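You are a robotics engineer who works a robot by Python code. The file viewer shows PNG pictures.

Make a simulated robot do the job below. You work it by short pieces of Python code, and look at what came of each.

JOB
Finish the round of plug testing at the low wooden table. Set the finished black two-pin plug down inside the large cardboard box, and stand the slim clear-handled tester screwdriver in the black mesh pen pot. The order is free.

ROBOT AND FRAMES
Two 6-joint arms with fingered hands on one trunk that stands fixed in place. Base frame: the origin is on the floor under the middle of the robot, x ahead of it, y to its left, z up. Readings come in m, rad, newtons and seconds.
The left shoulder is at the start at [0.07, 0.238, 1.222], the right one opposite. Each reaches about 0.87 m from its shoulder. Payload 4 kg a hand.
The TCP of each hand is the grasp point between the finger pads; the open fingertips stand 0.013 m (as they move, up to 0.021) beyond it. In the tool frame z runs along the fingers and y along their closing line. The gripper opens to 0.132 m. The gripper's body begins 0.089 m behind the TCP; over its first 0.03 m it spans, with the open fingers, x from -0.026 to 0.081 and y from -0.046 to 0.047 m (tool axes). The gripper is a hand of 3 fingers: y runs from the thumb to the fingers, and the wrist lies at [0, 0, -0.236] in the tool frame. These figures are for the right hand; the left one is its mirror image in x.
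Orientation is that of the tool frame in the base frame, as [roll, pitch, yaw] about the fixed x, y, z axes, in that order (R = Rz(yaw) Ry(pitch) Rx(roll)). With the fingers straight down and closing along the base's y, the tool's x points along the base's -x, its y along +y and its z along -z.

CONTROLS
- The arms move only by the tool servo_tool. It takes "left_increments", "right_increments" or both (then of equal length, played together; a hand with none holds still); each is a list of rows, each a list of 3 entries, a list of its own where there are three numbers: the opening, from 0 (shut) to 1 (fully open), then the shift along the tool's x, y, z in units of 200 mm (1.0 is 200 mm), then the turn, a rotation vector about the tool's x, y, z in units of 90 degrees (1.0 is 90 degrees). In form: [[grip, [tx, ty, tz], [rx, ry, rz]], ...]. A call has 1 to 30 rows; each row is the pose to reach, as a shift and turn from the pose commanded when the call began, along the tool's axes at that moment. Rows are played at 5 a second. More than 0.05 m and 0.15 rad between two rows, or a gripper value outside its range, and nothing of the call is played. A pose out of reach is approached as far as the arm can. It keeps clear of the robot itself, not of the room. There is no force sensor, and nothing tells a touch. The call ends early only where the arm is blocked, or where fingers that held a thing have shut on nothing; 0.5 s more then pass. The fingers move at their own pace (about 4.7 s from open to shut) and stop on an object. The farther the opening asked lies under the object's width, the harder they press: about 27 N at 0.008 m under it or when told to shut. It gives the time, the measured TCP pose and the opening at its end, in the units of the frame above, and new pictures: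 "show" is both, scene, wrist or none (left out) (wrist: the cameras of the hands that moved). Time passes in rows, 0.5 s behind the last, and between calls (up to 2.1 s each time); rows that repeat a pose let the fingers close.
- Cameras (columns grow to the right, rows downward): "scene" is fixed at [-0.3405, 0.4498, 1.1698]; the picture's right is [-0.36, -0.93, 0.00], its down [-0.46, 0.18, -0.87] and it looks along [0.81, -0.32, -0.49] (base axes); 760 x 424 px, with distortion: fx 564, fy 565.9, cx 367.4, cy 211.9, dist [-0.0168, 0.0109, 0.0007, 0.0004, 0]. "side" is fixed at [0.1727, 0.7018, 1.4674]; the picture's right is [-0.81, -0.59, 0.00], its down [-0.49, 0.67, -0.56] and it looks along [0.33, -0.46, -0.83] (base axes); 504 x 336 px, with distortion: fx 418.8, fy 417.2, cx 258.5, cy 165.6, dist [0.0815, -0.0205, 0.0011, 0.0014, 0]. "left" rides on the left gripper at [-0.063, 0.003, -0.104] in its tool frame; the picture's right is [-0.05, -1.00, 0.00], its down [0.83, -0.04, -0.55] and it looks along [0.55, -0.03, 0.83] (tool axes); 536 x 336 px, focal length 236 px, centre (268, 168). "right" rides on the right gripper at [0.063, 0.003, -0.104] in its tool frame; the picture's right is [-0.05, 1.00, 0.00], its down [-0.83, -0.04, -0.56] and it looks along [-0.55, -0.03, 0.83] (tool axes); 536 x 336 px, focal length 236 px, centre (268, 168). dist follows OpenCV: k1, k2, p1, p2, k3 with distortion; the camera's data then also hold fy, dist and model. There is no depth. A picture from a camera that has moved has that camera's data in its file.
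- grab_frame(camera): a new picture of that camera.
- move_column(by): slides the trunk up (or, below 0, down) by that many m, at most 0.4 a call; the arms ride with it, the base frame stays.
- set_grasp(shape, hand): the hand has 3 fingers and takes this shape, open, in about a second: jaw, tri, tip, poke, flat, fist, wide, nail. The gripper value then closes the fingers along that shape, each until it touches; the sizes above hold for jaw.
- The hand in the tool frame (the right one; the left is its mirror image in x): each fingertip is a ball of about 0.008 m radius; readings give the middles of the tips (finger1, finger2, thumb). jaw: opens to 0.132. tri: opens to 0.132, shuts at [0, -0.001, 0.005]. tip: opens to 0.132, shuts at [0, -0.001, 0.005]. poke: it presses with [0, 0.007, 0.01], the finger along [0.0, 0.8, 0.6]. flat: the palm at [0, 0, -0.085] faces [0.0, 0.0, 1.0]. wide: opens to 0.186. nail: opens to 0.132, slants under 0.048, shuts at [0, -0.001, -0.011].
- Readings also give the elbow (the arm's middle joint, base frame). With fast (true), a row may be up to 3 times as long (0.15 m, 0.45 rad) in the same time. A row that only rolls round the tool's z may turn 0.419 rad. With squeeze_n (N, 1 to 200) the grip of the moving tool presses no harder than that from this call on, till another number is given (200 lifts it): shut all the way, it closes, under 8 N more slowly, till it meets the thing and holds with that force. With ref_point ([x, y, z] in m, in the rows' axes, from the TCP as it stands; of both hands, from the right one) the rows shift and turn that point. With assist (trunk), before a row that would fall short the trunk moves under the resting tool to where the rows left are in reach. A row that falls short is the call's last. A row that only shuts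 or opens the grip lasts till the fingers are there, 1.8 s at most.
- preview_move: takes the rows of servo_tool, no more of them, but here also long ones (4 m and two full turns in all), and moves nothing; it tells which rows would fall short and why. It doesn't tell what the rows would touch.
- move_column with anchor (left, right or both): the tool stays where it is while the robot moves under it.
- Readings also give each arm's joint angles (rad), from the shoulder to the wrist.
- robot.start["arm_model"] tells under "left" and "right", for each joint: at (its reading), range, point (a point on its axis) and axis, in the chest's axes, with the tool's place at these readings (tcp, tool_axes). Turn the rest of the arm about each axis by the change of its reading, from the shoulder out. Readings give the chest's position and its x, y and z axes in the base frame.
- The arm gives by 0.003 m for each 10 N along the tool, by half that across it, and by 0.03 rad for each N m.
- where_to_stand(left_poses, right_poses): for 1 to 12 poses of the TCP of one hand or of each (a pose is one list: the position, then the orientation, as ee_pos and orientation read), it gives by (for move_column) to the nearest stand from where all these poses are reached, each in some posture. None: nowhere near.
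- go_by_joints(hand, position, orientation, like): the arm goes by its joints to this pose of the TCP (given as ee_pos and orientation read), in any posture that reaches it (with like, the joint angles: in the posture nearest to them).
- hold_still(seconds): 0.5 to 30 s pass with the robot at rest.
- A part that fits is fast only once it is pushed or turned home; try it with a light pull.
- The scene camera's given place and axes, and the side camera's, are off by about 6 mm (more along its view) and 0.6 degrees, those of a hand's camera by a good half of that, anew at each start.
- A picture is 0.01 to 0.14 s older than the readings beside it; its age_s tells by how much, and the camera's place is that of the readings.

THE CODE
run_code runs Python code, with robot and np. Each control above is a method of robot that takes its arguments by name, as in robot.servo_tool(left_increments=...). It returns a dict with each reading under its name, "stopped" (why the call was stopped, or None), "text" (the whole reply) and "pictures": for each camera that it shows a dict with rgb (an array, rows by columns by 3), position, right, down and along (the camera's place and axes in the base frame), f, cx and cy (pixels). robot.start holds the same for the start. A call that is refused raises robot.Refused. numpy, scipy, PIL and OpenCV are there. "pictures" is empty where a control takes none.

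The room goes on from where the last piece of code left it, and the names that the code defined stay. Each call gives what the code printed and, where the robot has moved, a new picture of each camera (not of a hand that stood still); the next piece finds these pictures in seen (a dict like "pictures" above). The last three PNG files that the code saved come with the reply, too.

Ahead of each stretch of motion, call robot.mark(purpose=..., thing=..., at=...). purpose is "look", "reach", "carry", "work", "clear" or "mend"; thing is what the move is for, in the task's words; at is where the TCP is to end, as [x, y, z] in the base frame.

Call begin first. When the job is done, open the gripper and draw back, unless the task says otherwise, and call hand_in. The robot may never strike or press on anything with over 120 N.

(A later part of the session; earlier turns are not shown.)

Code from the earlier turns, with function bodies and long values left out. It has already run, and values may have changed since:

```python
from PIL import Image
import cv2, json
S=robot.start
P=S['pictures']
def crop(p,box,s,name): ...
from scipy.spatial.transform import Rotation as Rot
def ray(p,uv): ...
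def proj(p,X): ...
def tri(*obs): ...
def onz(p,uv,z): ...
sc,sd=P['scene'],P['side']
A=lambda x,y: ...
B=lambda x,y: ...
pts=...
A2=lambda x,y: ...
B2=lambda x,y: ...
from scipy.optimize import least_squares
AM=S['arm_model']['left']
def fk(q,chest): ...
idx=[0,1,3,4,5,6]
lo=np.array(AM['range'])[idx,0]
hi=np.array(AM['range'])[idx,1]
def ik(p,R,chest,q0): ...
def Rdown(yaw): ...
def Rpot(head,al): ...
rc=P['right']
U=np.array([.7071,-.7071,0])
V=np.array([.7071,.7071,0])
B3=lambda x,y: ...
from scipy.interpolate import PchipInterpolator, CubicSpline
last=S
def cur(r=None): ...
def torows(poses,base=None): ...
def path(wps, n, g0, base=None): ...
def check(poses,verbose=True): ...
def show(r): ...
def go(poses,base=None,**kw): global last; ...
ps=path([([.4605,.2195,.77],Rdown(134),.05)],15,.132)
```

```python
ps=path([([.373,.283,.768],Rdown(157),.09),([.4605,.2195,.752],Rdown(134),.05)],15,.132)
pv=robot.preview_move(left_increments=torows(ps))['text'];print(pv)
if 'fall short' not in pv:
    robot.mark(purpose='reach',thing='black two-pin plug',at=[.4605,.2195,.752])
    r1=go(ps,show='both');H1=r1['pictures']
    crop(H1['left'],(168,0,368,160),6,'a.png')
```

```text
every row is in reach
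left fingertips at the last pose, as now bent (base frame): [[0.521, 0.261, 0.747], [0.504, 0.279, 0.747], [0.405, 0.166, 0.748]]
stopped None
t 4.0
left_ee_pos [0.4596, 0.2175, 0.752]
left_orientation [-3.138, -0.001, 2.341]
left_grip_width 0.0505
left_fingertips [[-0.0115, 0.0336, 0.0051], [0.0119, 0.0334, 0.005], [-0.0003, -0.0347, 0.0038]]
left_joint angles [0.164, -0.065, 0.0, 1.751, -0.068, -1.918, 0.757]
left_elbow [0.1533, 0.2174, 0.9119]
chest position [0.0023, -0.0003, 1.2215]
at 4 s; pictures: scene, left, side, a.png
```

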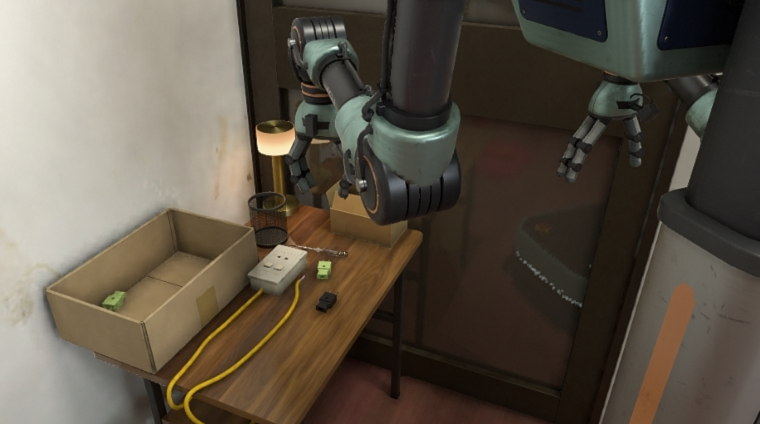

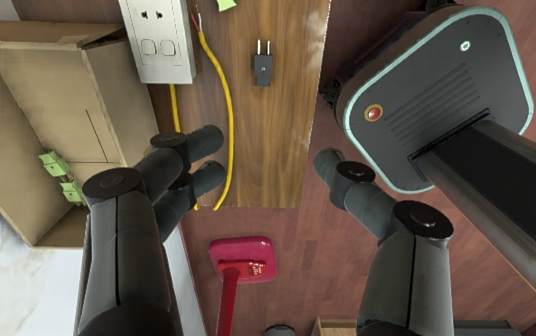

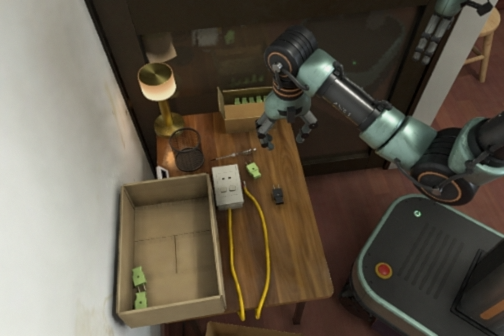

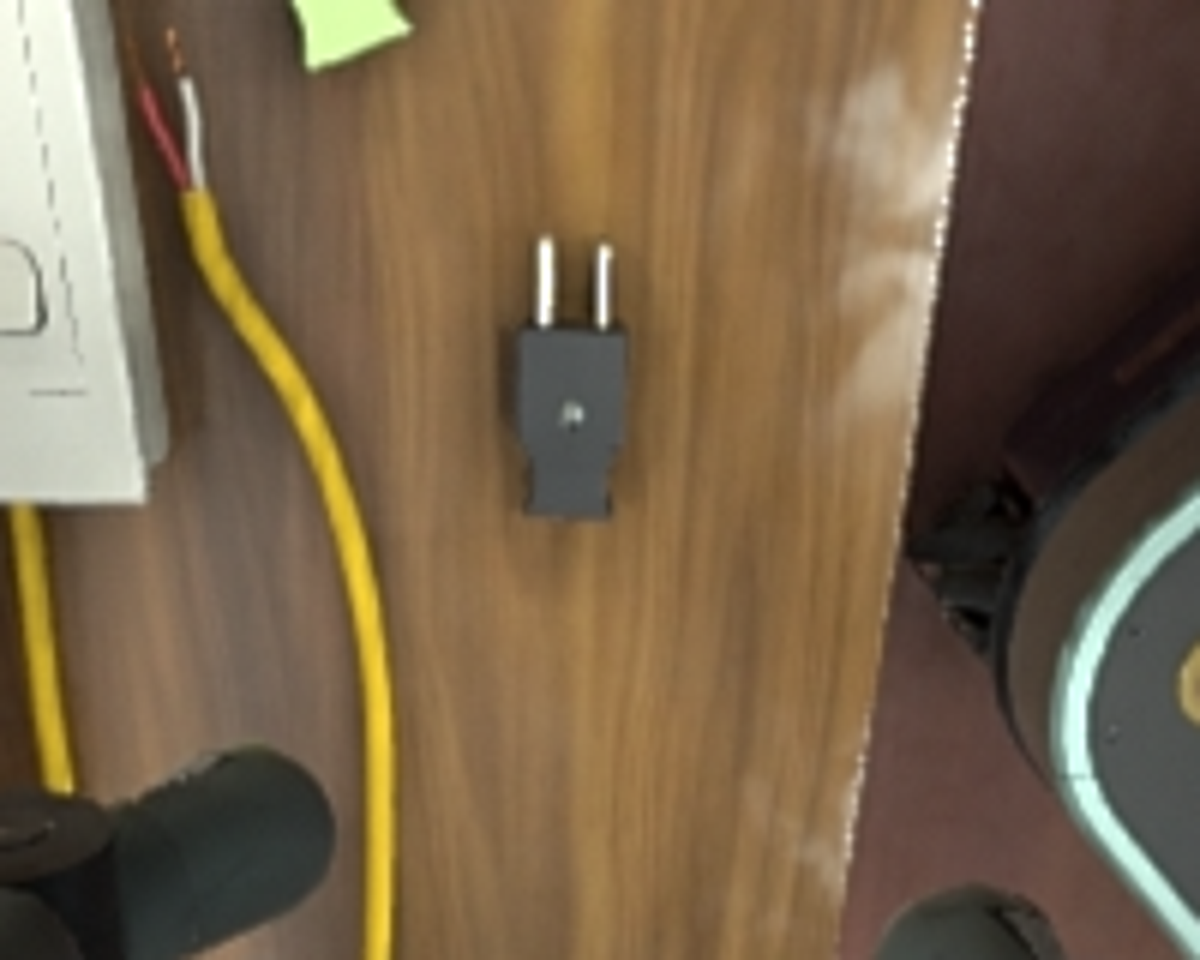

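```python
def CC(box,s): return lambda x,y:(box[0]+(x+.5)/s-.5,box[1]+(y+.5)/s-.5)
C1=CC((168,0),6);h1=H1['left']
print(tri((h1,C1(571,413)),(sc,A(580,768)),(sd,B(897,662))),onz(h1,C1(571,413),.522))
robot.mark(purpose='reach',thing='black two-pin plug',at=[.46,.218,.572])
last=robot.move_column(by=-.18);show(last)
h2=robot.grab_frame(camera='left')['pictures']['left']
crop(h2,(168,40,368,220),6,'a.png')
```

```text
(array([0.4603, 0.2223, 0.5207]), [0.0027, 0.0036, 0.0028]) [0.4623 0.224  0.522 ]
stopped None
t 6.8
left_ee_pos [0.4594, 0.2178, 0.5738]
left_orientation [-3.138, -0.001, 2.341]
left_grip_width 0.0505
left_fingertips [[-0.0115, 0.0336, 0.0051], [0.0119, 0.0334, 0.005], [-0.0003, -0.0347, 0.0038]]
left_joint angles [0.164, -0.065, 0.0, 1.758, -0.068, -1.922, 0.757]
left_elbow [0.1515, 0.216, 0.731]
chest position [0.0011, -0.0001, 1.0414]
at 7 s; pictures: scene, right, left, side, a.png
```

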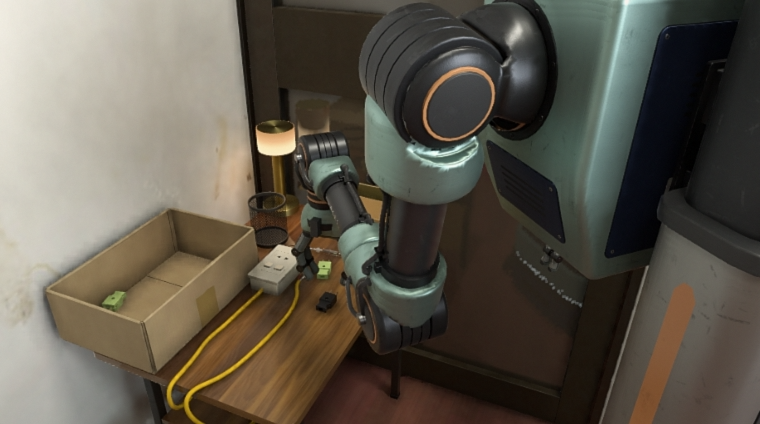

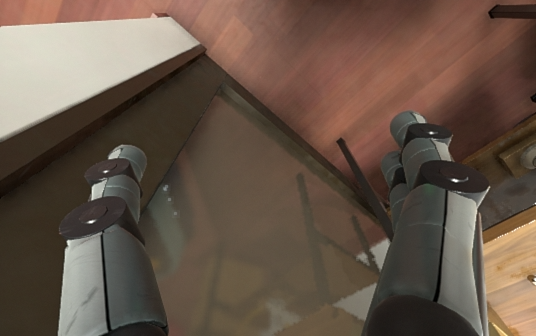

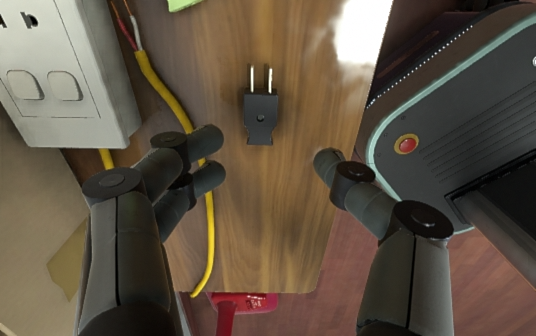

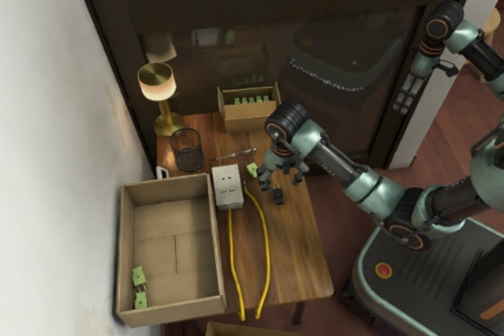

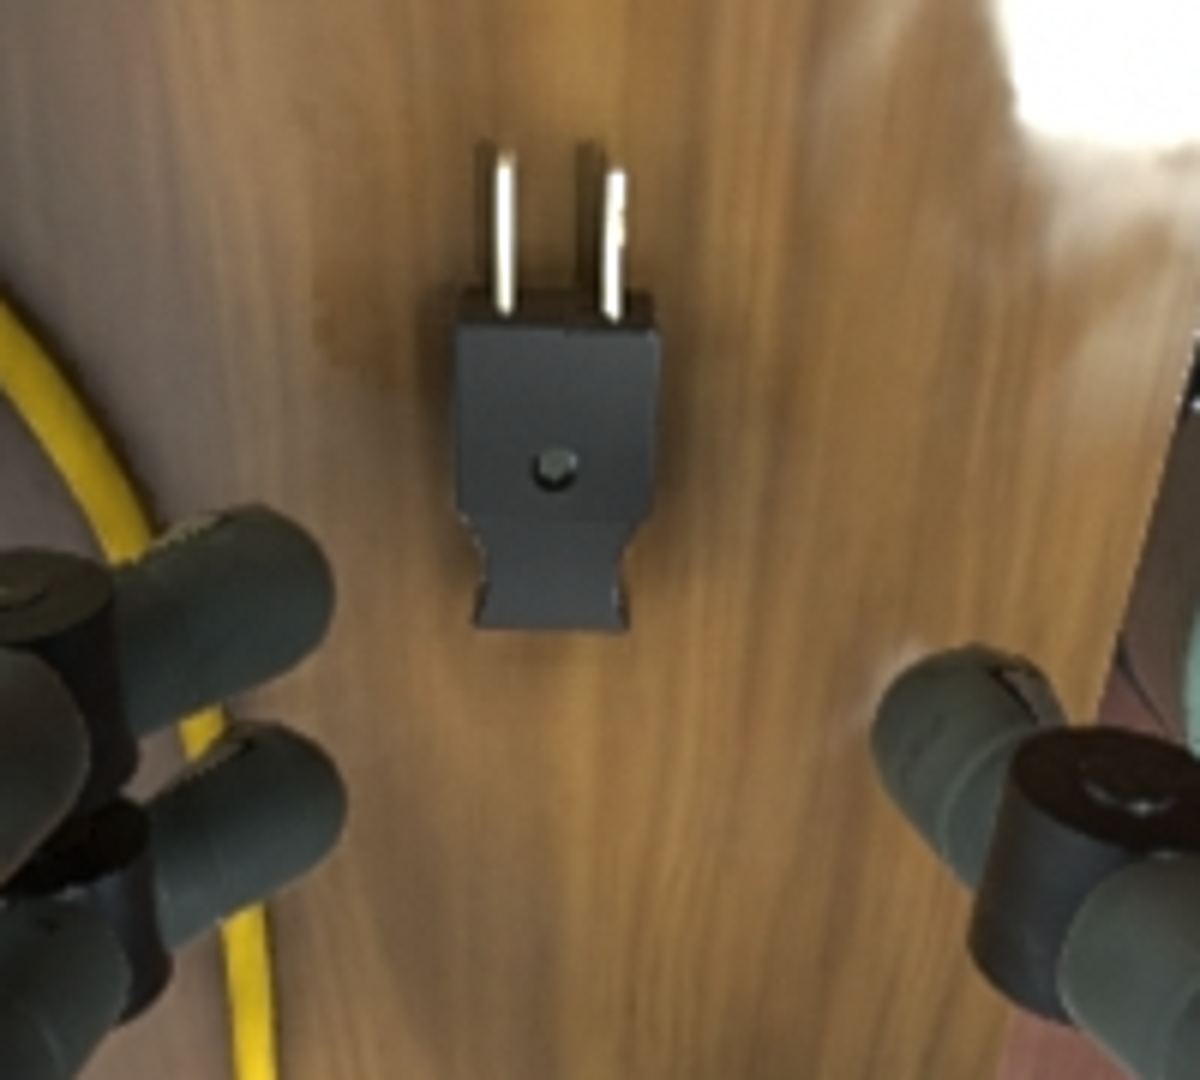

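```python
C2=CC((168,40),6)
p,R=cur()
tips=np.array(last['left_fingertips'])@R.T+p
print((proj(h2,tips)+.5-[168,40])*6-.5)
print(tri((h1,C1(571,413)),(h2,C2(555,468))))
for z in (.518,.522):
  o={k:onz(h2,C2(*uv),z) for k,uv in dict(FL=(456,324),FR=(660,331),ML=(458,518),MR=(650,520),TL=(474,627),TR=(628,630),scr=(555,468)).items()}
  for k,X in o.items():print(k,X,R.T@(X-p))
# table height from the wood grain between the two hand views
def ortho(c,z,cen,half,res=.0008):
    g=np.arange(-half,half,res);X,Y=np.meshgrid(g,g)
    W=np.array([cen[0],cen[1],z])-Y.reshape(-1,1)*U-X.reshape(-1,1)*V
    uv=proj(c,W).reshape(len(g),len(g),2).astype(np.float32)
    return cv2.remap(c['rgb'],uv[...,0],uv[...,1],cv2.INTER_CUBIC)
Image.fromarray(np.hstack([ortho(c,.505,(.42,.3),.22,.0006) for c in (h1,h2)])).save('a.png')
crop(h1,(110,0,350,220),5,'b.png');crop(h2,(0,0,400,310),3,'c.png')
```

```text
[[192.3823 535.0956]
 [222.2842 771.6057]
 [989.9302 697.0361]]
(array([0.4599, 0.2253, 0.5089]), [0.0009, 0.0009])
FL [0.4813 0.2183 0.518 ] [-0.0149  0.0163  0.0557]
FR [0.4653 0.2022 0.518 ] [-0.0153 -0.0064  0.0558]
ML [0.4651 0.2349 0.518 ] [0.0083 0.0162 0.0558]
MR [0.4492 0.2182 0.518 ] [ 0.0074 -0.0069  0.0558]
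TL [0.4535 0.2441 0.518 ] [0.023  0.0143 0.0558]
TR [0.4399 0.2302 0.518 ] [ 0.0224 -0.0052  0.0558]
scr [0.4617 0.222  0.518 ] [0.0013 0.0048 0.0558]
FL [0.4819 0.2172 0.522 ] [-0.0161  0.0159  0.0517]
FR [0.4663 0.2016 0.522 ] [-0.0165 -0.0062  0.0518]
ML [0.4661 0.2334 0.522 ] [0.0065 0.0158 0.0517]
MR [0.4505 0.2171 0.522 ] [ 0.0056 -0.0067  0.0518]
TL [0.4548 0.2424 0.522 ] [0.0208 0.014  0.0518]
TR [0.4415 0.2288 0.522 ] [ 0.0203 -0.005   0.0518]
scr [0.4628 0.2208 0.522 ] [-0.0003  0.0047  0.0518]
at 7 s; pictures: a.png, b.png, c.png
```

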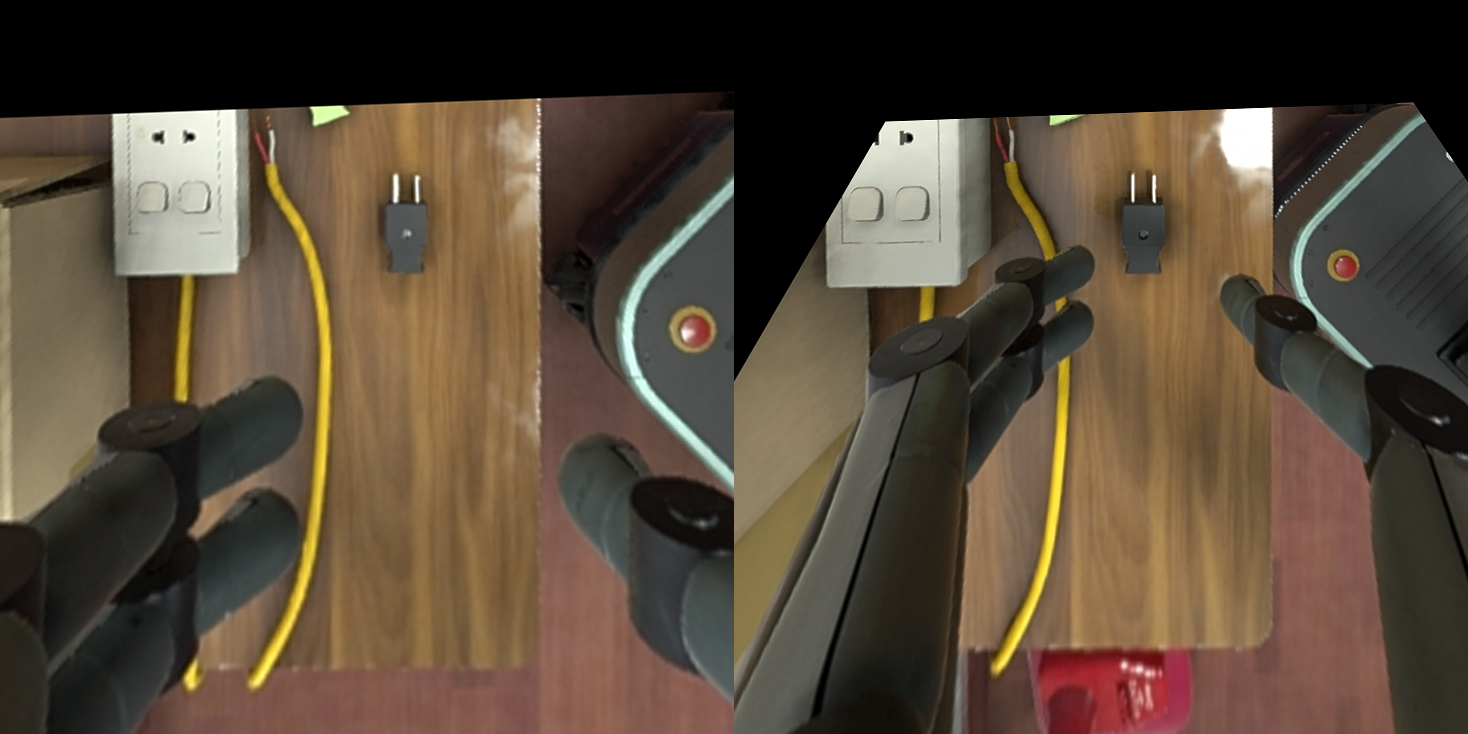

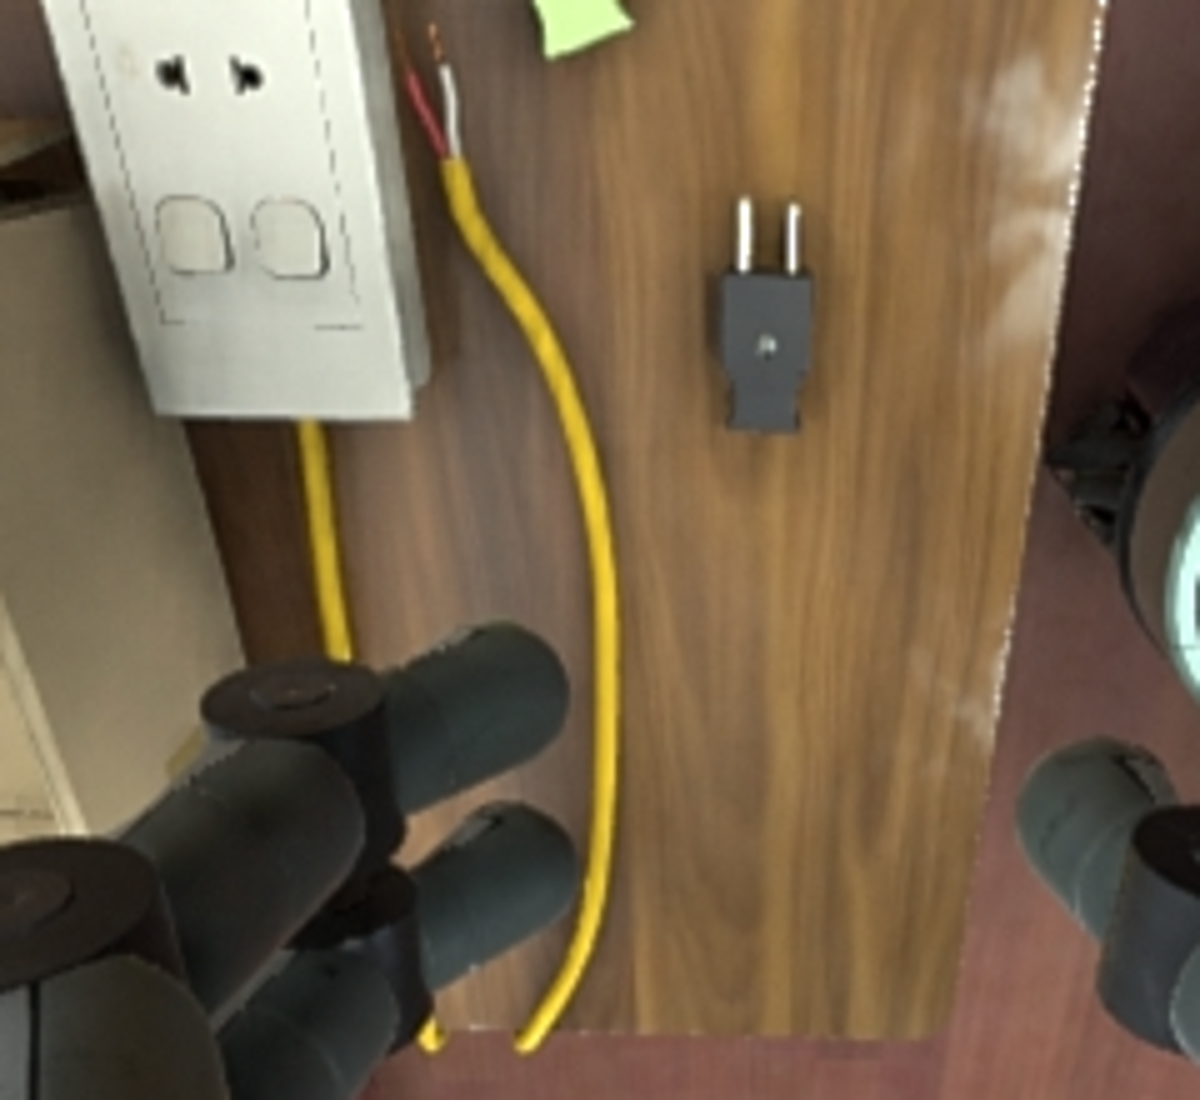

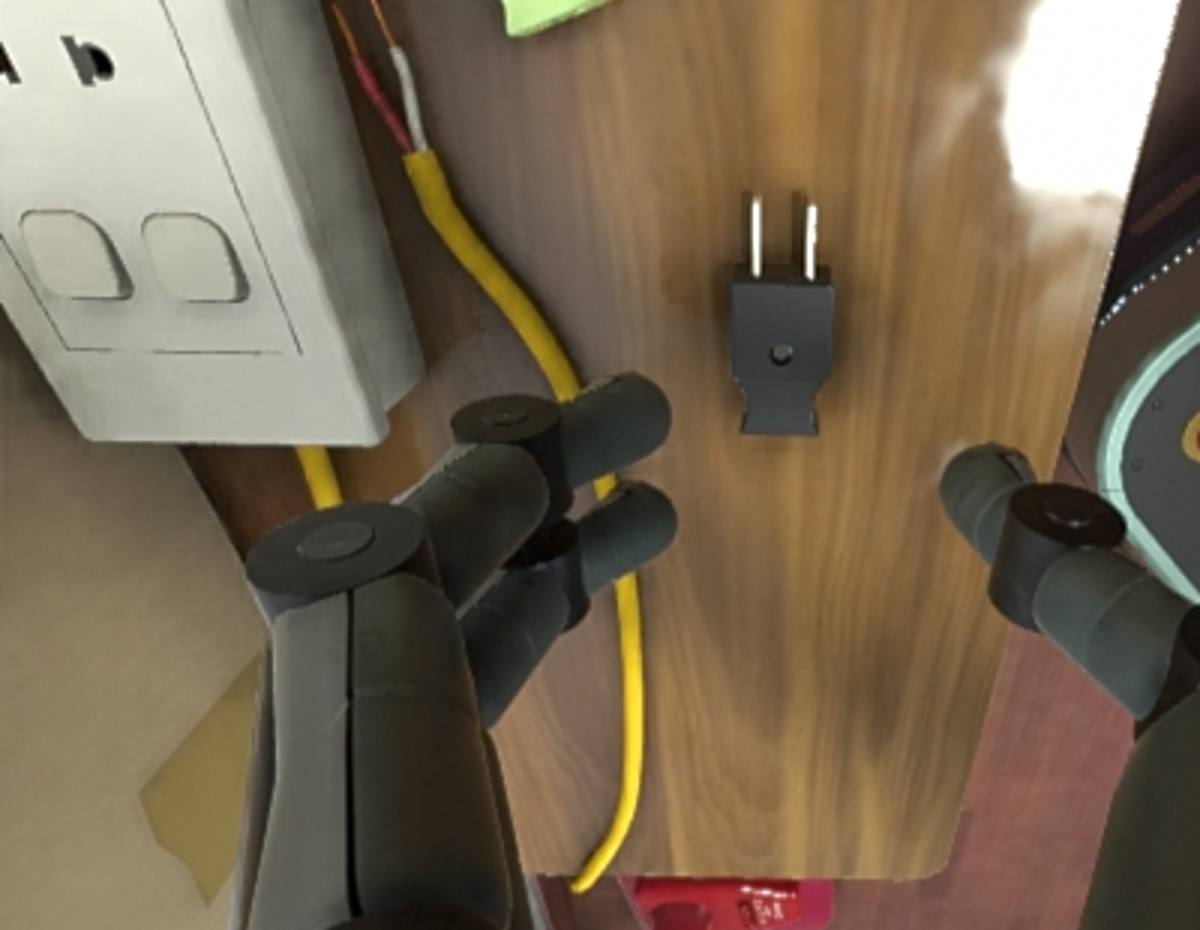

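```python
crop(sc,(190,150,350,260),7,'a.png')
crop(sd,(280,190,350,265),12,'b.png')
crop(P['left'],(80,60,450,200),3,'c.png')
p0,R0=cur(S);t0=np.array(S['left_fingertips'])@R0.T+p0
print((proj(sc,t0)+.5-[190,150])*7-.5);print((proj(sd,t0)+.5-[280,190])*12-.5);print((proj(P['left'],t0)+.5-[80,60])*3-.5)
Rr=Rot.from_euler('xyz',S['right_orientation']).as_matrix();tr=np.array(S['right_fingertips'])@Rr.T+S['right_ee_pos']
print(proj(sc,tr),proj(sd,tr))
```

```text
[[ 98.1429 539.6999]
 [114.9113 607.4964]
 [915.8744 419.9914]]
[[ 199.6261  572.4823]
 [ 345.7475  669.0205]
 [ 797.6507 -103.8606]]
[[111.46   193.2939]
 [151.8228 319.0532]
 [988.744  301.1027]]
[[568.5242 176.7022]
 [559.7541 170.7995]
 [633.6775 159.4111]] [[421.6397  60.3948]
 [412.4326  56.2674]
 [442.5309  24.9171]]
at 7 s; pictures: a.png, b.png, c.png
```

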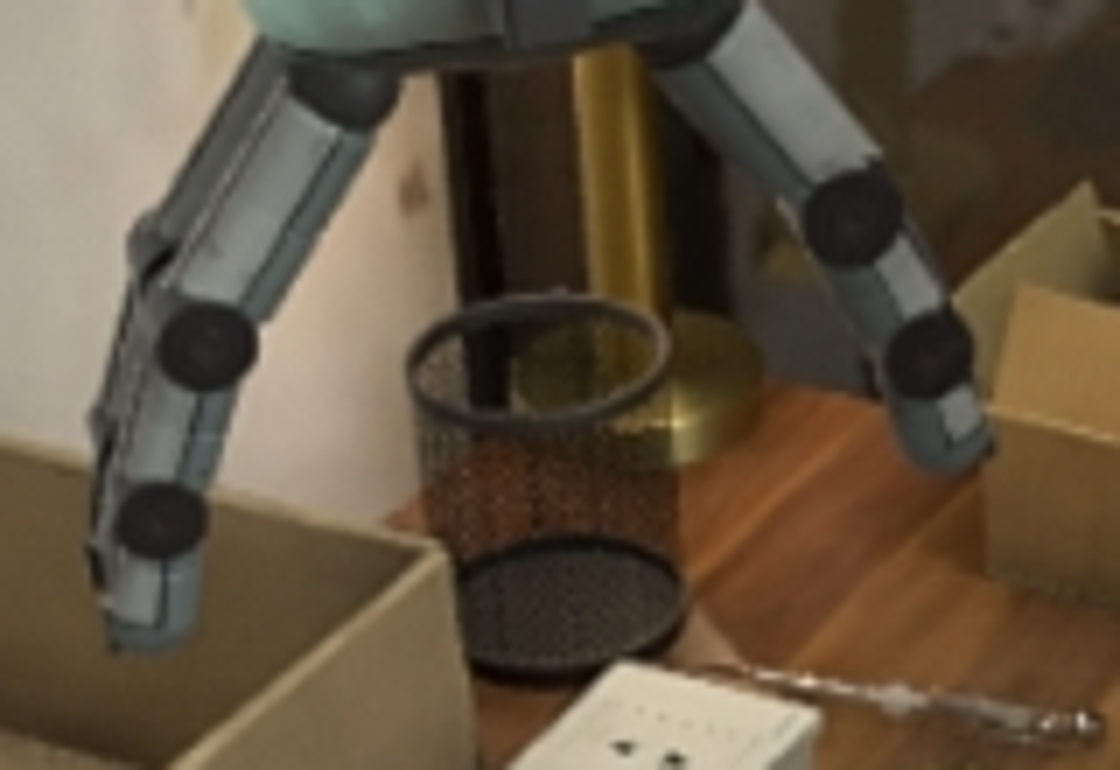

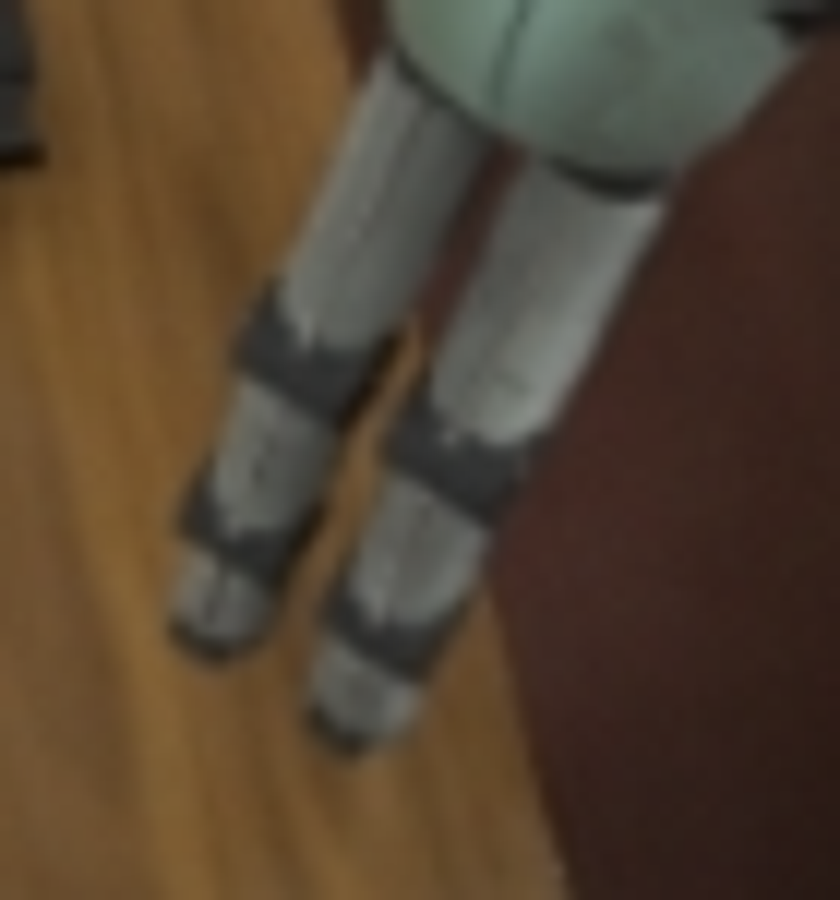

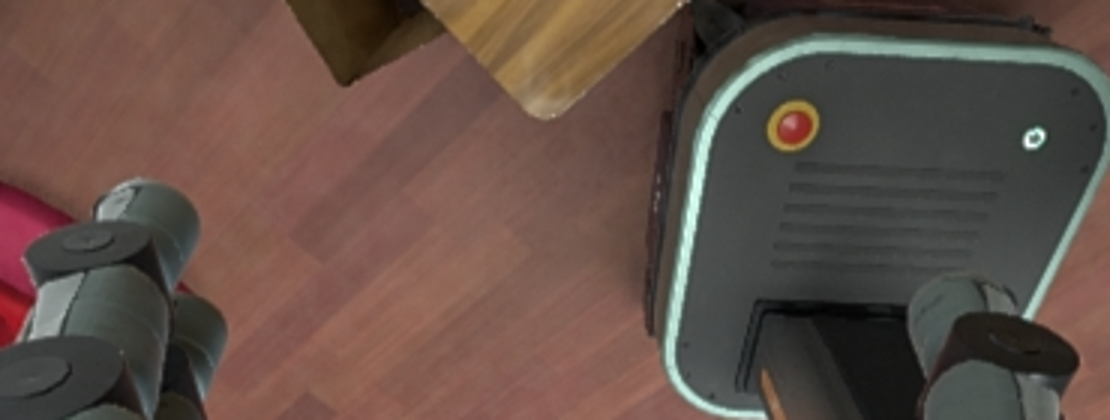

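```python
def adj(c,d):
    M=np.stack([c['right'],c['down'],c['along']],1)
    M2=M@Rot.from_rotvec(d[3:]).as_matrix()
    o=dict(c);o['position']=c['position']+M@d[:3];o['right'],o['down'],o['along']=M2.T;return o
h0=P['left']
cams={'sc':(sc,0),'sd':(sd,1),'h0':(h0,2),'h1':(h1,2),'h2':(h2,2)}
D1=CC((110,0),5);D2=CC((0,0),3);E0=CC((80,60),3);Es=CC((190,150),7);Ed=CC((280,190),12)
obs={k:{'sc':a,'sd':b} for k,(a,b) in pts.items()}
obs.update({k:{'sc':a,'sd':b} for k,(a,b) in {'box far L':(A2(556,116),B2(112,180)),'box near R':(A2(447,568),B2(612,725)),'box near L':(A2(68,438),B2(90,820)),'box near R bot':(A2(500,775),B2(627,805)),'floor far L':(A2(593,285),B2(175,288)),'seam L':(A2(468,384),B2(175,458)),'grn in box':(A2(332,472),B2(191,634))}.items()})
obs['blk screw'].update(h1=C1(571,413),h2=C2(555,468))
obs['hole1'].update(h1=D1(174,74));obs['hole2'].update(h1=D1(246,75),h2=D2(90,61))
obs['sock NR'].update(h1=D1(409,415),h2=D2(376,443));obs['sock NL'].update(h1=D1(157,413),h2=D2(88,439))
obs['sock NR bot'].update(h1=D1(430,378),h2=D2(425,372))
obs['cable end']=dict(sc=A(413,662),sd=B(668,612),h1=D1(455,158),h2=D2(419,153))
obs['blk FL']=dict(sc=A(572,730),sd=B(860,622),h1=C1(520,330),h2=C2(456,324))
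obs['blk FR']=dict(sc=A(641,752),sd=B(922,616),h1=C1(628,333),h2=C2(660,331))
obs['blk TL']=dict(sc=A(517,812),h1=C1(527,515),h2=C2(474,627))
obs['blk TR']=dict(sc=A(577,830),h1=C1(611,517),h2=C2(628,630))
obs['estop']=dict(h0=E0(793,125),h1=(373.5,113),h2=(407,144.3))
obs['pwr']=dict(h0=E0(1034,137),h1=(465,45.3))
obs['tcorner']=dict(h0=E0(541,119),h2=D2(943,874),sd=B2(1162,724))
known=[('sc',Es(152,607),t0[1]),('sc',Es(943,430),t0[2]),('sd',Ed(218,615),t0[0]),('sd',Ed(355,708),t0[1]),
('h0',E0(150,228),t0[0]),('h0',E0(183,335),t0[1]),('h0',E0(957,320),t0[2]),('h2',C2(243,595),tips[0]),('h2',C2(266,803),tips[1]),('h2',C2(957,730),tips[2]),
('sc',CC((500,40),3)(212,413),tr[0]),('sc',CC((500,40),3)(404,365),tr[2]),('sd',CC((330,0),5)(478,302),tr[0]),('sd',CC((330,0),5)(432,281),tr[1])]
def bundle():
    names=list(obs);X0=np.array([tri(*[(cams[c][0],uv) for c,uv in obs[n].items()])[0] for n in names])
    sig=np.array([[.004,.004,.008,.007,.007,.007]]*2+[[.0025,.0025,.005,.004,.004,.004]])
    def res(x):
        d=x[:18].reshape(3,6);X=x[18:].reshape(-1,3);cs={k:adj(c,d[i]) for k,(c,i) in cams.items()}
        r=[(d/sig).ravel()]
        for n,Xi in zip(names,X):
            for c,uv in obs[n].items(): r.append((proj(cs[c],Xi)[0]-uv)/.5)
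        for c,uv,Xi in known:r.append((proj(cs[c],Xi)[0]-uv)/(2.5 if c[0]=='h' else 1.2))
        return np.concatenate(r)
    s=least_squares(res,np.r_[np.zeros(18),X0.ravel()],loss='soft_l1',x_scale=.005)
    return s.x[:18].reshape(3,6),dict(zip(names,s.x[18:].reshape(-1,3))),s
dc,W,s=bundle();print(dc,np.sqrt(np.mean(s.fun**2)));print(s.fun[-28:].round(1))
for k,v in W.items():print(k,v)
```

```text
[[-0.006  -0.0033 -0.0032 -0.0033  0.0029 -0.0044]
 [ 0.0013 -0.0028  0.0072  0.0004 -0.005   0.0001]
 [-0.0016 -0.0025 -0.0087  0.0009  0.0022  0.0138]] 0.6400304201178006
[-1.2  0.1 -0.6 -0.8  0.2 -0.8  1.  -0.4 -0.1 -0.6  0.2  0.5  1.4 -1.2
 -0.6 -0.6 -0.4  0.   1.4 -0.3 -0.4  0.5  0.2 -0.4 -0.4  0.6 -0.5  0.7]
blk screw [0.4656 0.2199 0.5165]
grn screw [0.5656 0.1943 0.5173]
sd cap [0.6051 0.1343 0.5093]
sd collar [0.6452 0.1819 0.5042]
hole1 [0.604  0.2754 0.5348]
hole2 [0.5921 0.2635 0.5352]
sock FL [0.6512 0.2656 0.5338]
sock FR [0.6032 0.2173 0.5343]
sock NR [0.5206 0.2986 0.5347]
sock NL [0.5674 0.3465 0.5339]
sock NR bot [0.5245 0.2991 0.4996]
pot top [0.7332 0.267  0.5949]
pot bot [0.735  0.2656 0.5035]
smallbox bot R [0.6049 0.0287 0.5   ]
smallbox bot L [0.7126 0.1307 0.4999]
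smallbox top R [0.6054 0.0299 0.5624]
bigbox cornertop [0.6082 0.3212 0.6108]
box far L [0.7517 0.4658 0.6061]
box near R [0.3921 0.5309 0.6132]
box near L [0.5387 0.6749 0.6077]
box near R bot [0.3935 0.5311 0.5053]
floor far L [0.746  0.4642 0.5049]
seam L [0.6776 0.531  0.5037]
grn in box [0.5986 0.5907 0.523 ]
cable end [0.5526 0.2487 0.5047]
blk FL [0.4859 0.2159 0.5162]
blk FR [0.4688 0.1992 0.5155]
blk TL [0.4562 0.2439 0.5139]
blk TR [0.4417 0.2295 0.5138]
estop [0.1473 0.1194 0.2589]
pwr [ 0.1446 -0.116   0.2566]
tcorner [0.2201 0.3563 0.498 ]
at 7 s; pictures: none, as the robot has not moved
```

```python
h2a=adj(h2,dc[2]);p,R=cur()
o={k:onz(h2a,C2(*uv),.516 if k[0]!='T' else .514) for k,uv in dict(FL=(456,324),FR=(660,331),ML=(458,518),MR=(650,520),TL=(474,627),TR=(628,630),scr=(555,468)).items()}
for k,X in o.items():print(k,X,R.T@(X-p))
print('front bottom',R.T@(onz(h2a,C2(558,292),.5)-p),'cable',R.T@(onz(h2a,D2(565,385),.504)-p))
```

```text
FL [0.4859 0.2158 0.516 ] [-0.0199  0.0179  0.0577]
FR [0.4689 0.1992 0.516 ] [-0.02   -0.0059  0.0578]
ML [0.4691 0.2334 0.516 ] [0.0044 0.018  0.0577]
MR [0.4521 0.2161 0.516 ] [ 0.0038 -0.0062  0.0578]
TL [0.4564 0.244  0.514 ] [0.0209 0.0163 0.0598]
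TR [0.4418 0.2295 0.514 ] [ 0.0206 -0.0043  0.0598]
scr [0.4654 0.2199 0.516 ] [-0.0027  0.0059  0.0578]
front bottom [-0.0197  0.0063  0.0738] cable [0.0131 0.0644 0.0696]
at 7 s; pictures: none, as the robot has not moved
```

```python
g=p+R@np.array([-.0055,.0062,.0578]);g[2]=.5155;Rg=Rdown(134);print(g)
robot.mark(purpose='reach',thing='black two-pin plug',at=g.tolist())
ps=path([([g[0],g[1],.535],Rg,.044),(g,Rg,.04)],7,.05)+[(g,Rg,0)]
r=go(ps,squeeze_n=12,show='both');gplug=g.copy()
crop(r['pictures']['left'],(168,70,368,250),5,'a.png')
```

```text
[0.4675 0.2181 0.5155]
stopped None
t 10.2
left_ee_pos [0.4661, 0.2184, 0.5144]
left_orientation [3.134, 0.001, 2.34]
left_grip_width 0.0213
left_fingertips [[-0.0117, 0.0171, 0.0047], [0.0115, 0.0174, 0.0053], [-0.0006, -0.0205, 0.0036]]
left_joint angles [0.152, -0.059, 0.0, 1.581, -0.063, -1.726, 0.77]
left_elbow [0.1475, 0.2203, 0.7287]
chest position [0.001, -0.0002, 1.0413]
at 10 s; pictures: scene, left, side, a.png
```

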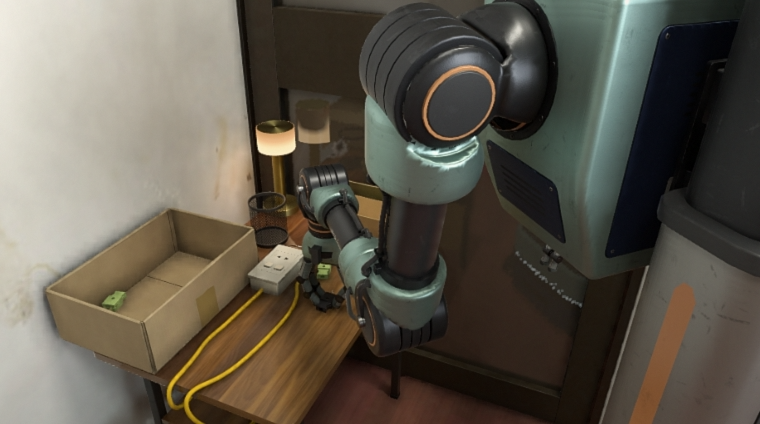

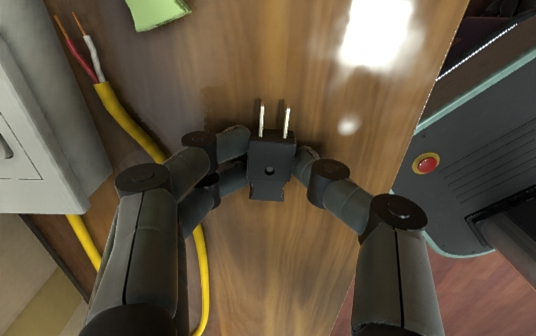

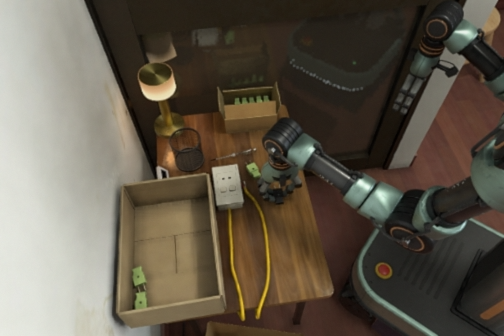

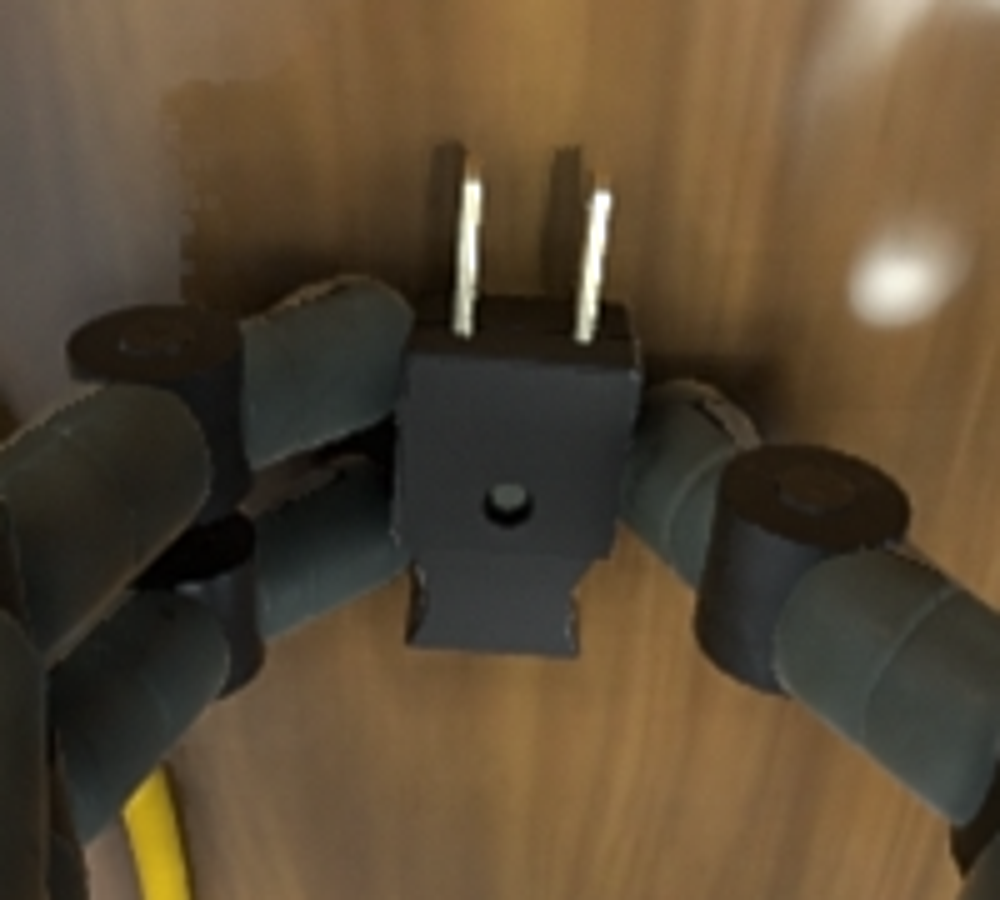

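```python
def lean(R,deg,head=10):
    ax=np.array([np.sin(np.radians(head)),-np.cos(np.radians(head)),0])
    return Rot.from_rotvec(ax*np.radians(deg)).as_matrix()@R
h3=r['pictures']['left']
pl=.04*U+.745*V;pl[2]=.5188
p,R=cur();base=(p,Rg)
ps=path([([.467,.222,.56],Rg,0),([.483,.275,.642],lean(Rg,9),0),([.52,.39,.668],lean(Rg,8),0),([pl[0]-.004,pl[1]-.012,.635],lean(Rg,1),0),([pl[0],pl[1],.57],Rg,0),(pl,Rg,0)],24,0,base)
check(ps);print([round(float(x[0]@V),3) for x in ps])
print(robot.preview_move(left_increments=torows(ps,base))['text'])
```

```text
[0.4661 0.2185 0.5217] 0.0 step 0.007 0.008 [ 0.16 -0.05  1.59 -0.05 -1.75  0.77] 0.0
[0.4663 0.2191 0.5326] 0.0 step 0.011 0.0 [ 0.16 -0.05  1.62 -0.05 -1.79  0.77] 0.0
[0.4666 0.2203 0.5463] 0.0 step 0.014 0.0 [ 0.17 -0.05  1.66 -0.05 -1.83  0.76] 0.0
[0.4671 0.2223 0.5619] 0.0 step 0.016 0.0 [ 0.18 -0.05  1.69 -0.05 -1.87  0.76] 0.0
[0.4686 0.2275 0.5805] 0.0 step 0.019 0.018 [ 0.19 -0.03  1.75 -0.04 -1.92  0.76] 0.0
[0.4716 0.2378 0.6017] 0.0 step 0.024 0.044 [ 0.18 -0.01  1.82 -0.02 -1.94  0.76] 0.0
[0.4761 0.2524 0.6225] 0.0 step 0.026 0.054 [ 0.18  0.04  1.89  0.03 -1.96  0.77] 0.0
[0.4813 0.2696 0.6387] 0.0 step 0.024 0.038 [ 0.19  0.11  1.92  0.09 -1.96  0.8 ] 0.0
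[0.4873 0.2886 0.6481] 0.0 step 0.022 0.002 [ 0.22  0.19  1.91  0.18 -1.97  0.82] 0.0
[0.495  0.3128 0.6562] 0.0 step 0.027 0.002 [ 0.25  0.28  1.88  0.27 -1.97  0.85] 0.0
[0.5039 0.3403 0.6628] 0.0 step 0.03 0.004 [ 0.28  0.37  1.83  0.37 -1.95  0.85] 0.0
[0.5131 0.3688 0.6669] 0.0 step 0.03 0.006 [ 0.32  0.45  1.76  0.45 -1.92  0.84] 0.0
[0.5218 0.3957 0.6679] 0.0 step 0.028 0.008 [ 0.35  0.51  1.68  0.5  -1.88  0.82] 0.0
[0.5314 0.4254 0.6637] 0.0 step 0.031 0.028 [ 0.4   0.55  1.56  0.53 -1.85  0.75] 0.0
[0.5408 0.4546 0.6553] 0.0 step 0.032 0.041 [ 0.47  0.56  1.4   0.52 -1.83  0.67] 0.0
[0.548  0.4771 0.6442] 0.0 step 0.026 0.036 [ 0.54  0.56  1.24  0.49 -1.8   0.59] 0.0
[0.5516 0.4881 0.6318] 0.0 step 0.017 0.017 [ 0.58  0.55  1.14  0.47 -1.76  0.54] 0.0
[0.5536 0.494  0.6111] 0.0 step 0.022 0.009 [ 0.6   0.54  1.05  0.44 -1.7   0.51] 0.0
[0.5548 0.4976 0.5871] 0.0 step 0.024 0.005 [ 0.61  0.52  0.96  0.42 -1.63  0.48] 0.0
[0.5551 0.4985 0.5667] 0.0 step 0.02 0.001 [ 0.62  0.5   0.88  0.4  -1.57  0.46] 0.0
[0.5551 0.4985 0.5502] 0.0 step 0.017 0.0 [ 0.64  0.49  0.81  0.39 -1.51  0.44] 0.0
[0.5551 0.4985 0.5364] 0.0 step 0.014 0.0 [ 0.65  0.48  0.75  0.38 -1.47  0.42] 0.0
[0.5551 0.4985 0.5258] 0.0 step 0.011 0.0 [ 0.66  0.47  0.69  0.37 -1.43  0.41] 0.0
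[0.5551 0.4985 0.5188] 0.0 step 0.007 0.0 [ 0.68  0.46  0.65  0.36 -1.4   0.4 ] 0.0
[0.484, 0.485, 0.486, 0.487, 0.492, 0.502, 0.515, 0.531, 0.549, 0.571, 0.597, 0.624, 0.649, 0.677, 0.704, 0.725, 0.735, 0.741, 0.744, 0.745, 0.745, 0.745, 0.745, 0.745]
every row is in reach
left fingertips at the last pose, as now bent (base frame): [[0.578, 0.502, 0.515], [0.561, 0.519, 0.515], [0.543, 0.485, 0.515]]
at 10 s; pictures: scene, side
```

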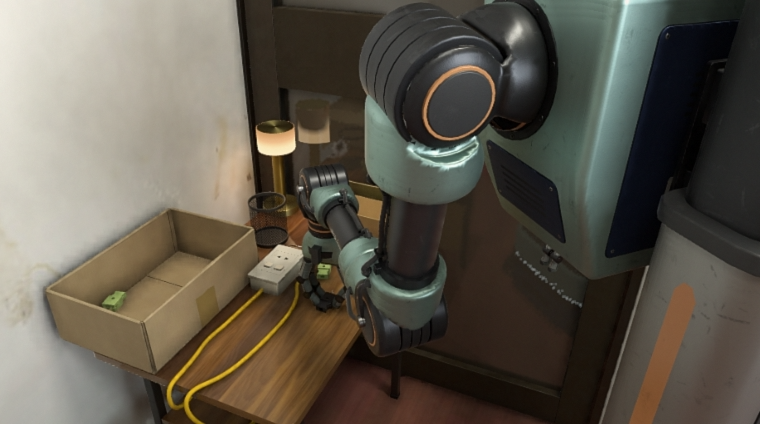

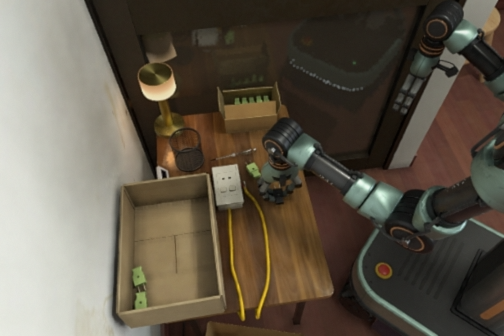

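```python
robot.mark(purpose='carry',thing='black two-pin plug',at=pl.tolist())
r=go(ps,base,show='both');h4=r['pictures']['left']
crop(h4,(168,70,368,250),5,'a.png');crop(h4,(0,0,536,336),2,'b.png')
```

```text
stopped None
t 15.3
left_ee_pos [0.5579, 0.499, 0.5199]
left_orientation [3.135, 0.005, 2.331]
left_grip_width 0.0207
left_fingertips [[-0.0117, 0.0171, 0.0047], [0.0115, 0.0174, 0.0053], [-0.0006, -0.0205, 0.0036]]
left_joint angles [0.663, 0.463, 0.0, 0.688, 0.367, -1.405, 0.403]
left_elbow [0.2705, 0.3823, 0.8337]
chest position [0.0013, 0.0004, 1.0414]
at 15 s; pictures: scene, left, side, a.png, b.png
```

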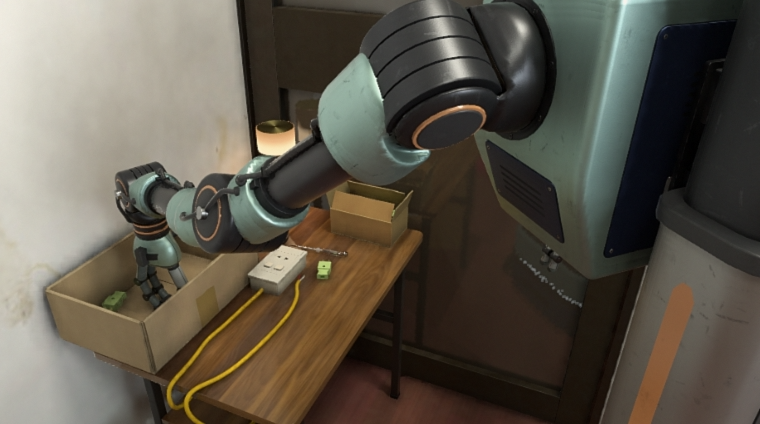

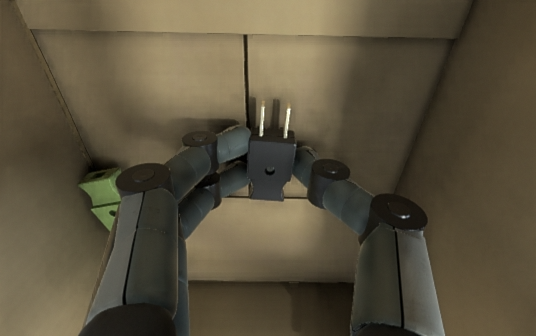

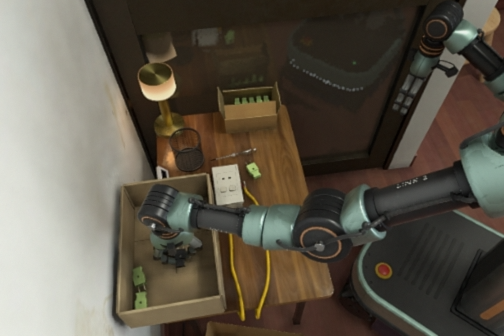

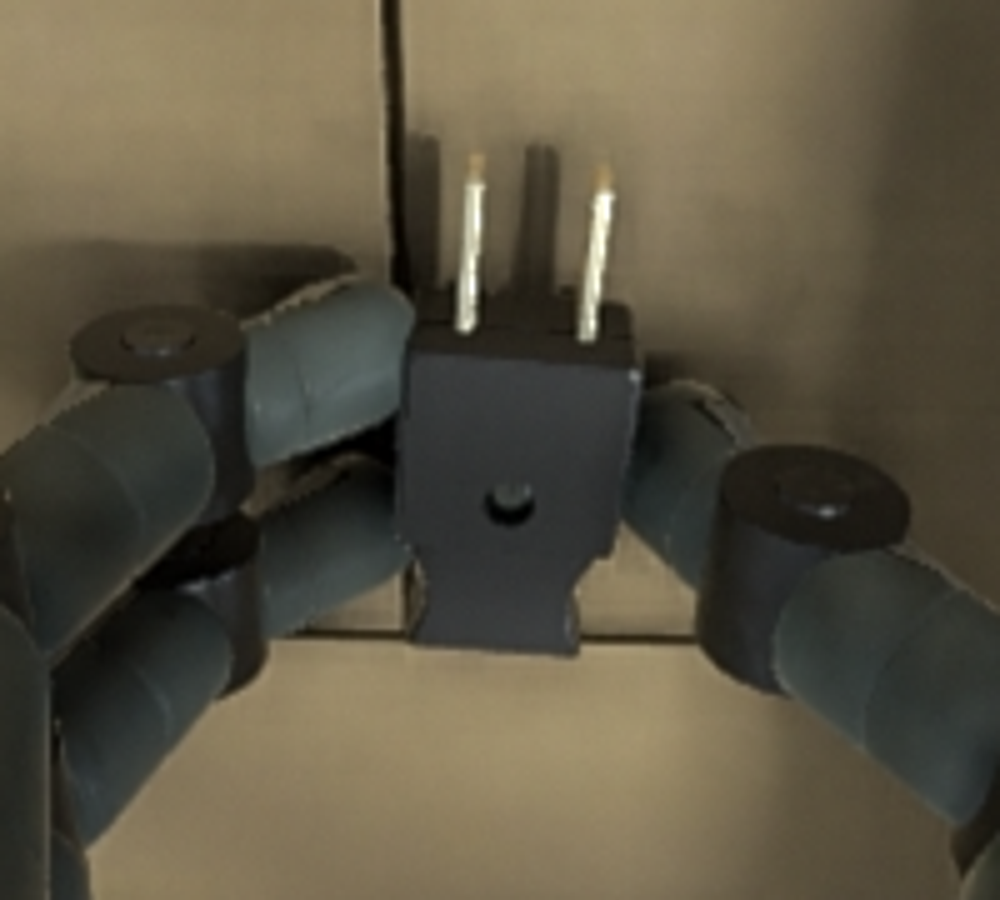

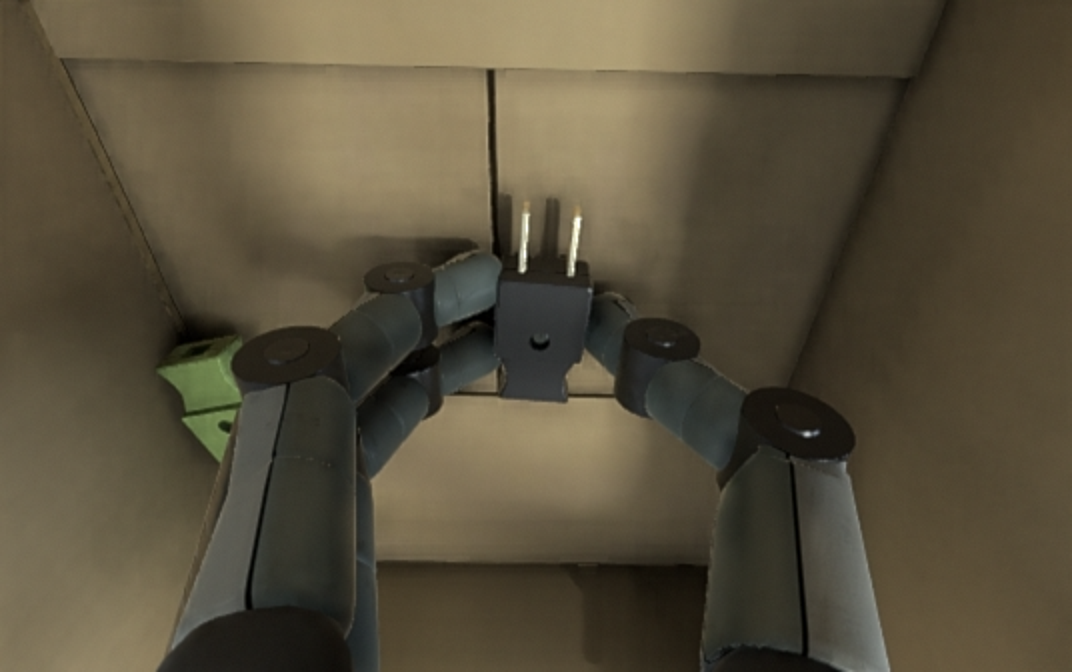

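```python
p,R=cur();dn=p-[0,0,.003]
robot.mark(purpose='clear',thing='black two-pin plug',at=[.56,.475,.665])
b=(dn,R)
ps=[(dn,R,0),(dn,R,.04)]+path([([p[0],p[1],.57],R,.06),([p[0],p[1]-.004,.63],R,.085),([.56,.475,.665],lean(Rdown(128),1),.1)],11,.04,b)
pv=robot.preview_move(left_increments=torows(ps))['text'];print(pv)
if 'fall short' not in pv:
    r=go(ps,show='both');h5=r['pictures']['left']
```

```text
every row is in reach
left fingertips at the last pose, as now bent (base frame): [[0.581, 0.475, 0.66], [0.566, 0.494, 0.66], [0.544, 0.462, 0.66]]
stopped None
t 19.7
left_ee_pos [0.56, 0.4746, 0.6655]
left_orientation [3.131, 0.005, 2.239]
left_grip_width 0.0988
left_fingertips [[-0.012, 0.0567, 0.0061], [0.0117, 0.0579, 0.0063], [0.0, -0.0585, 0.004]]
left_joint angles [0.621, 0.538, 0.0, 1.211, 0.452, -1.861, 0.478]
left_elbow [0.2544, 0.4016, 0.8328]
chest position [0.002, 0.0013, 1.0411]
at 20 s; pictures: scene, left, side
```

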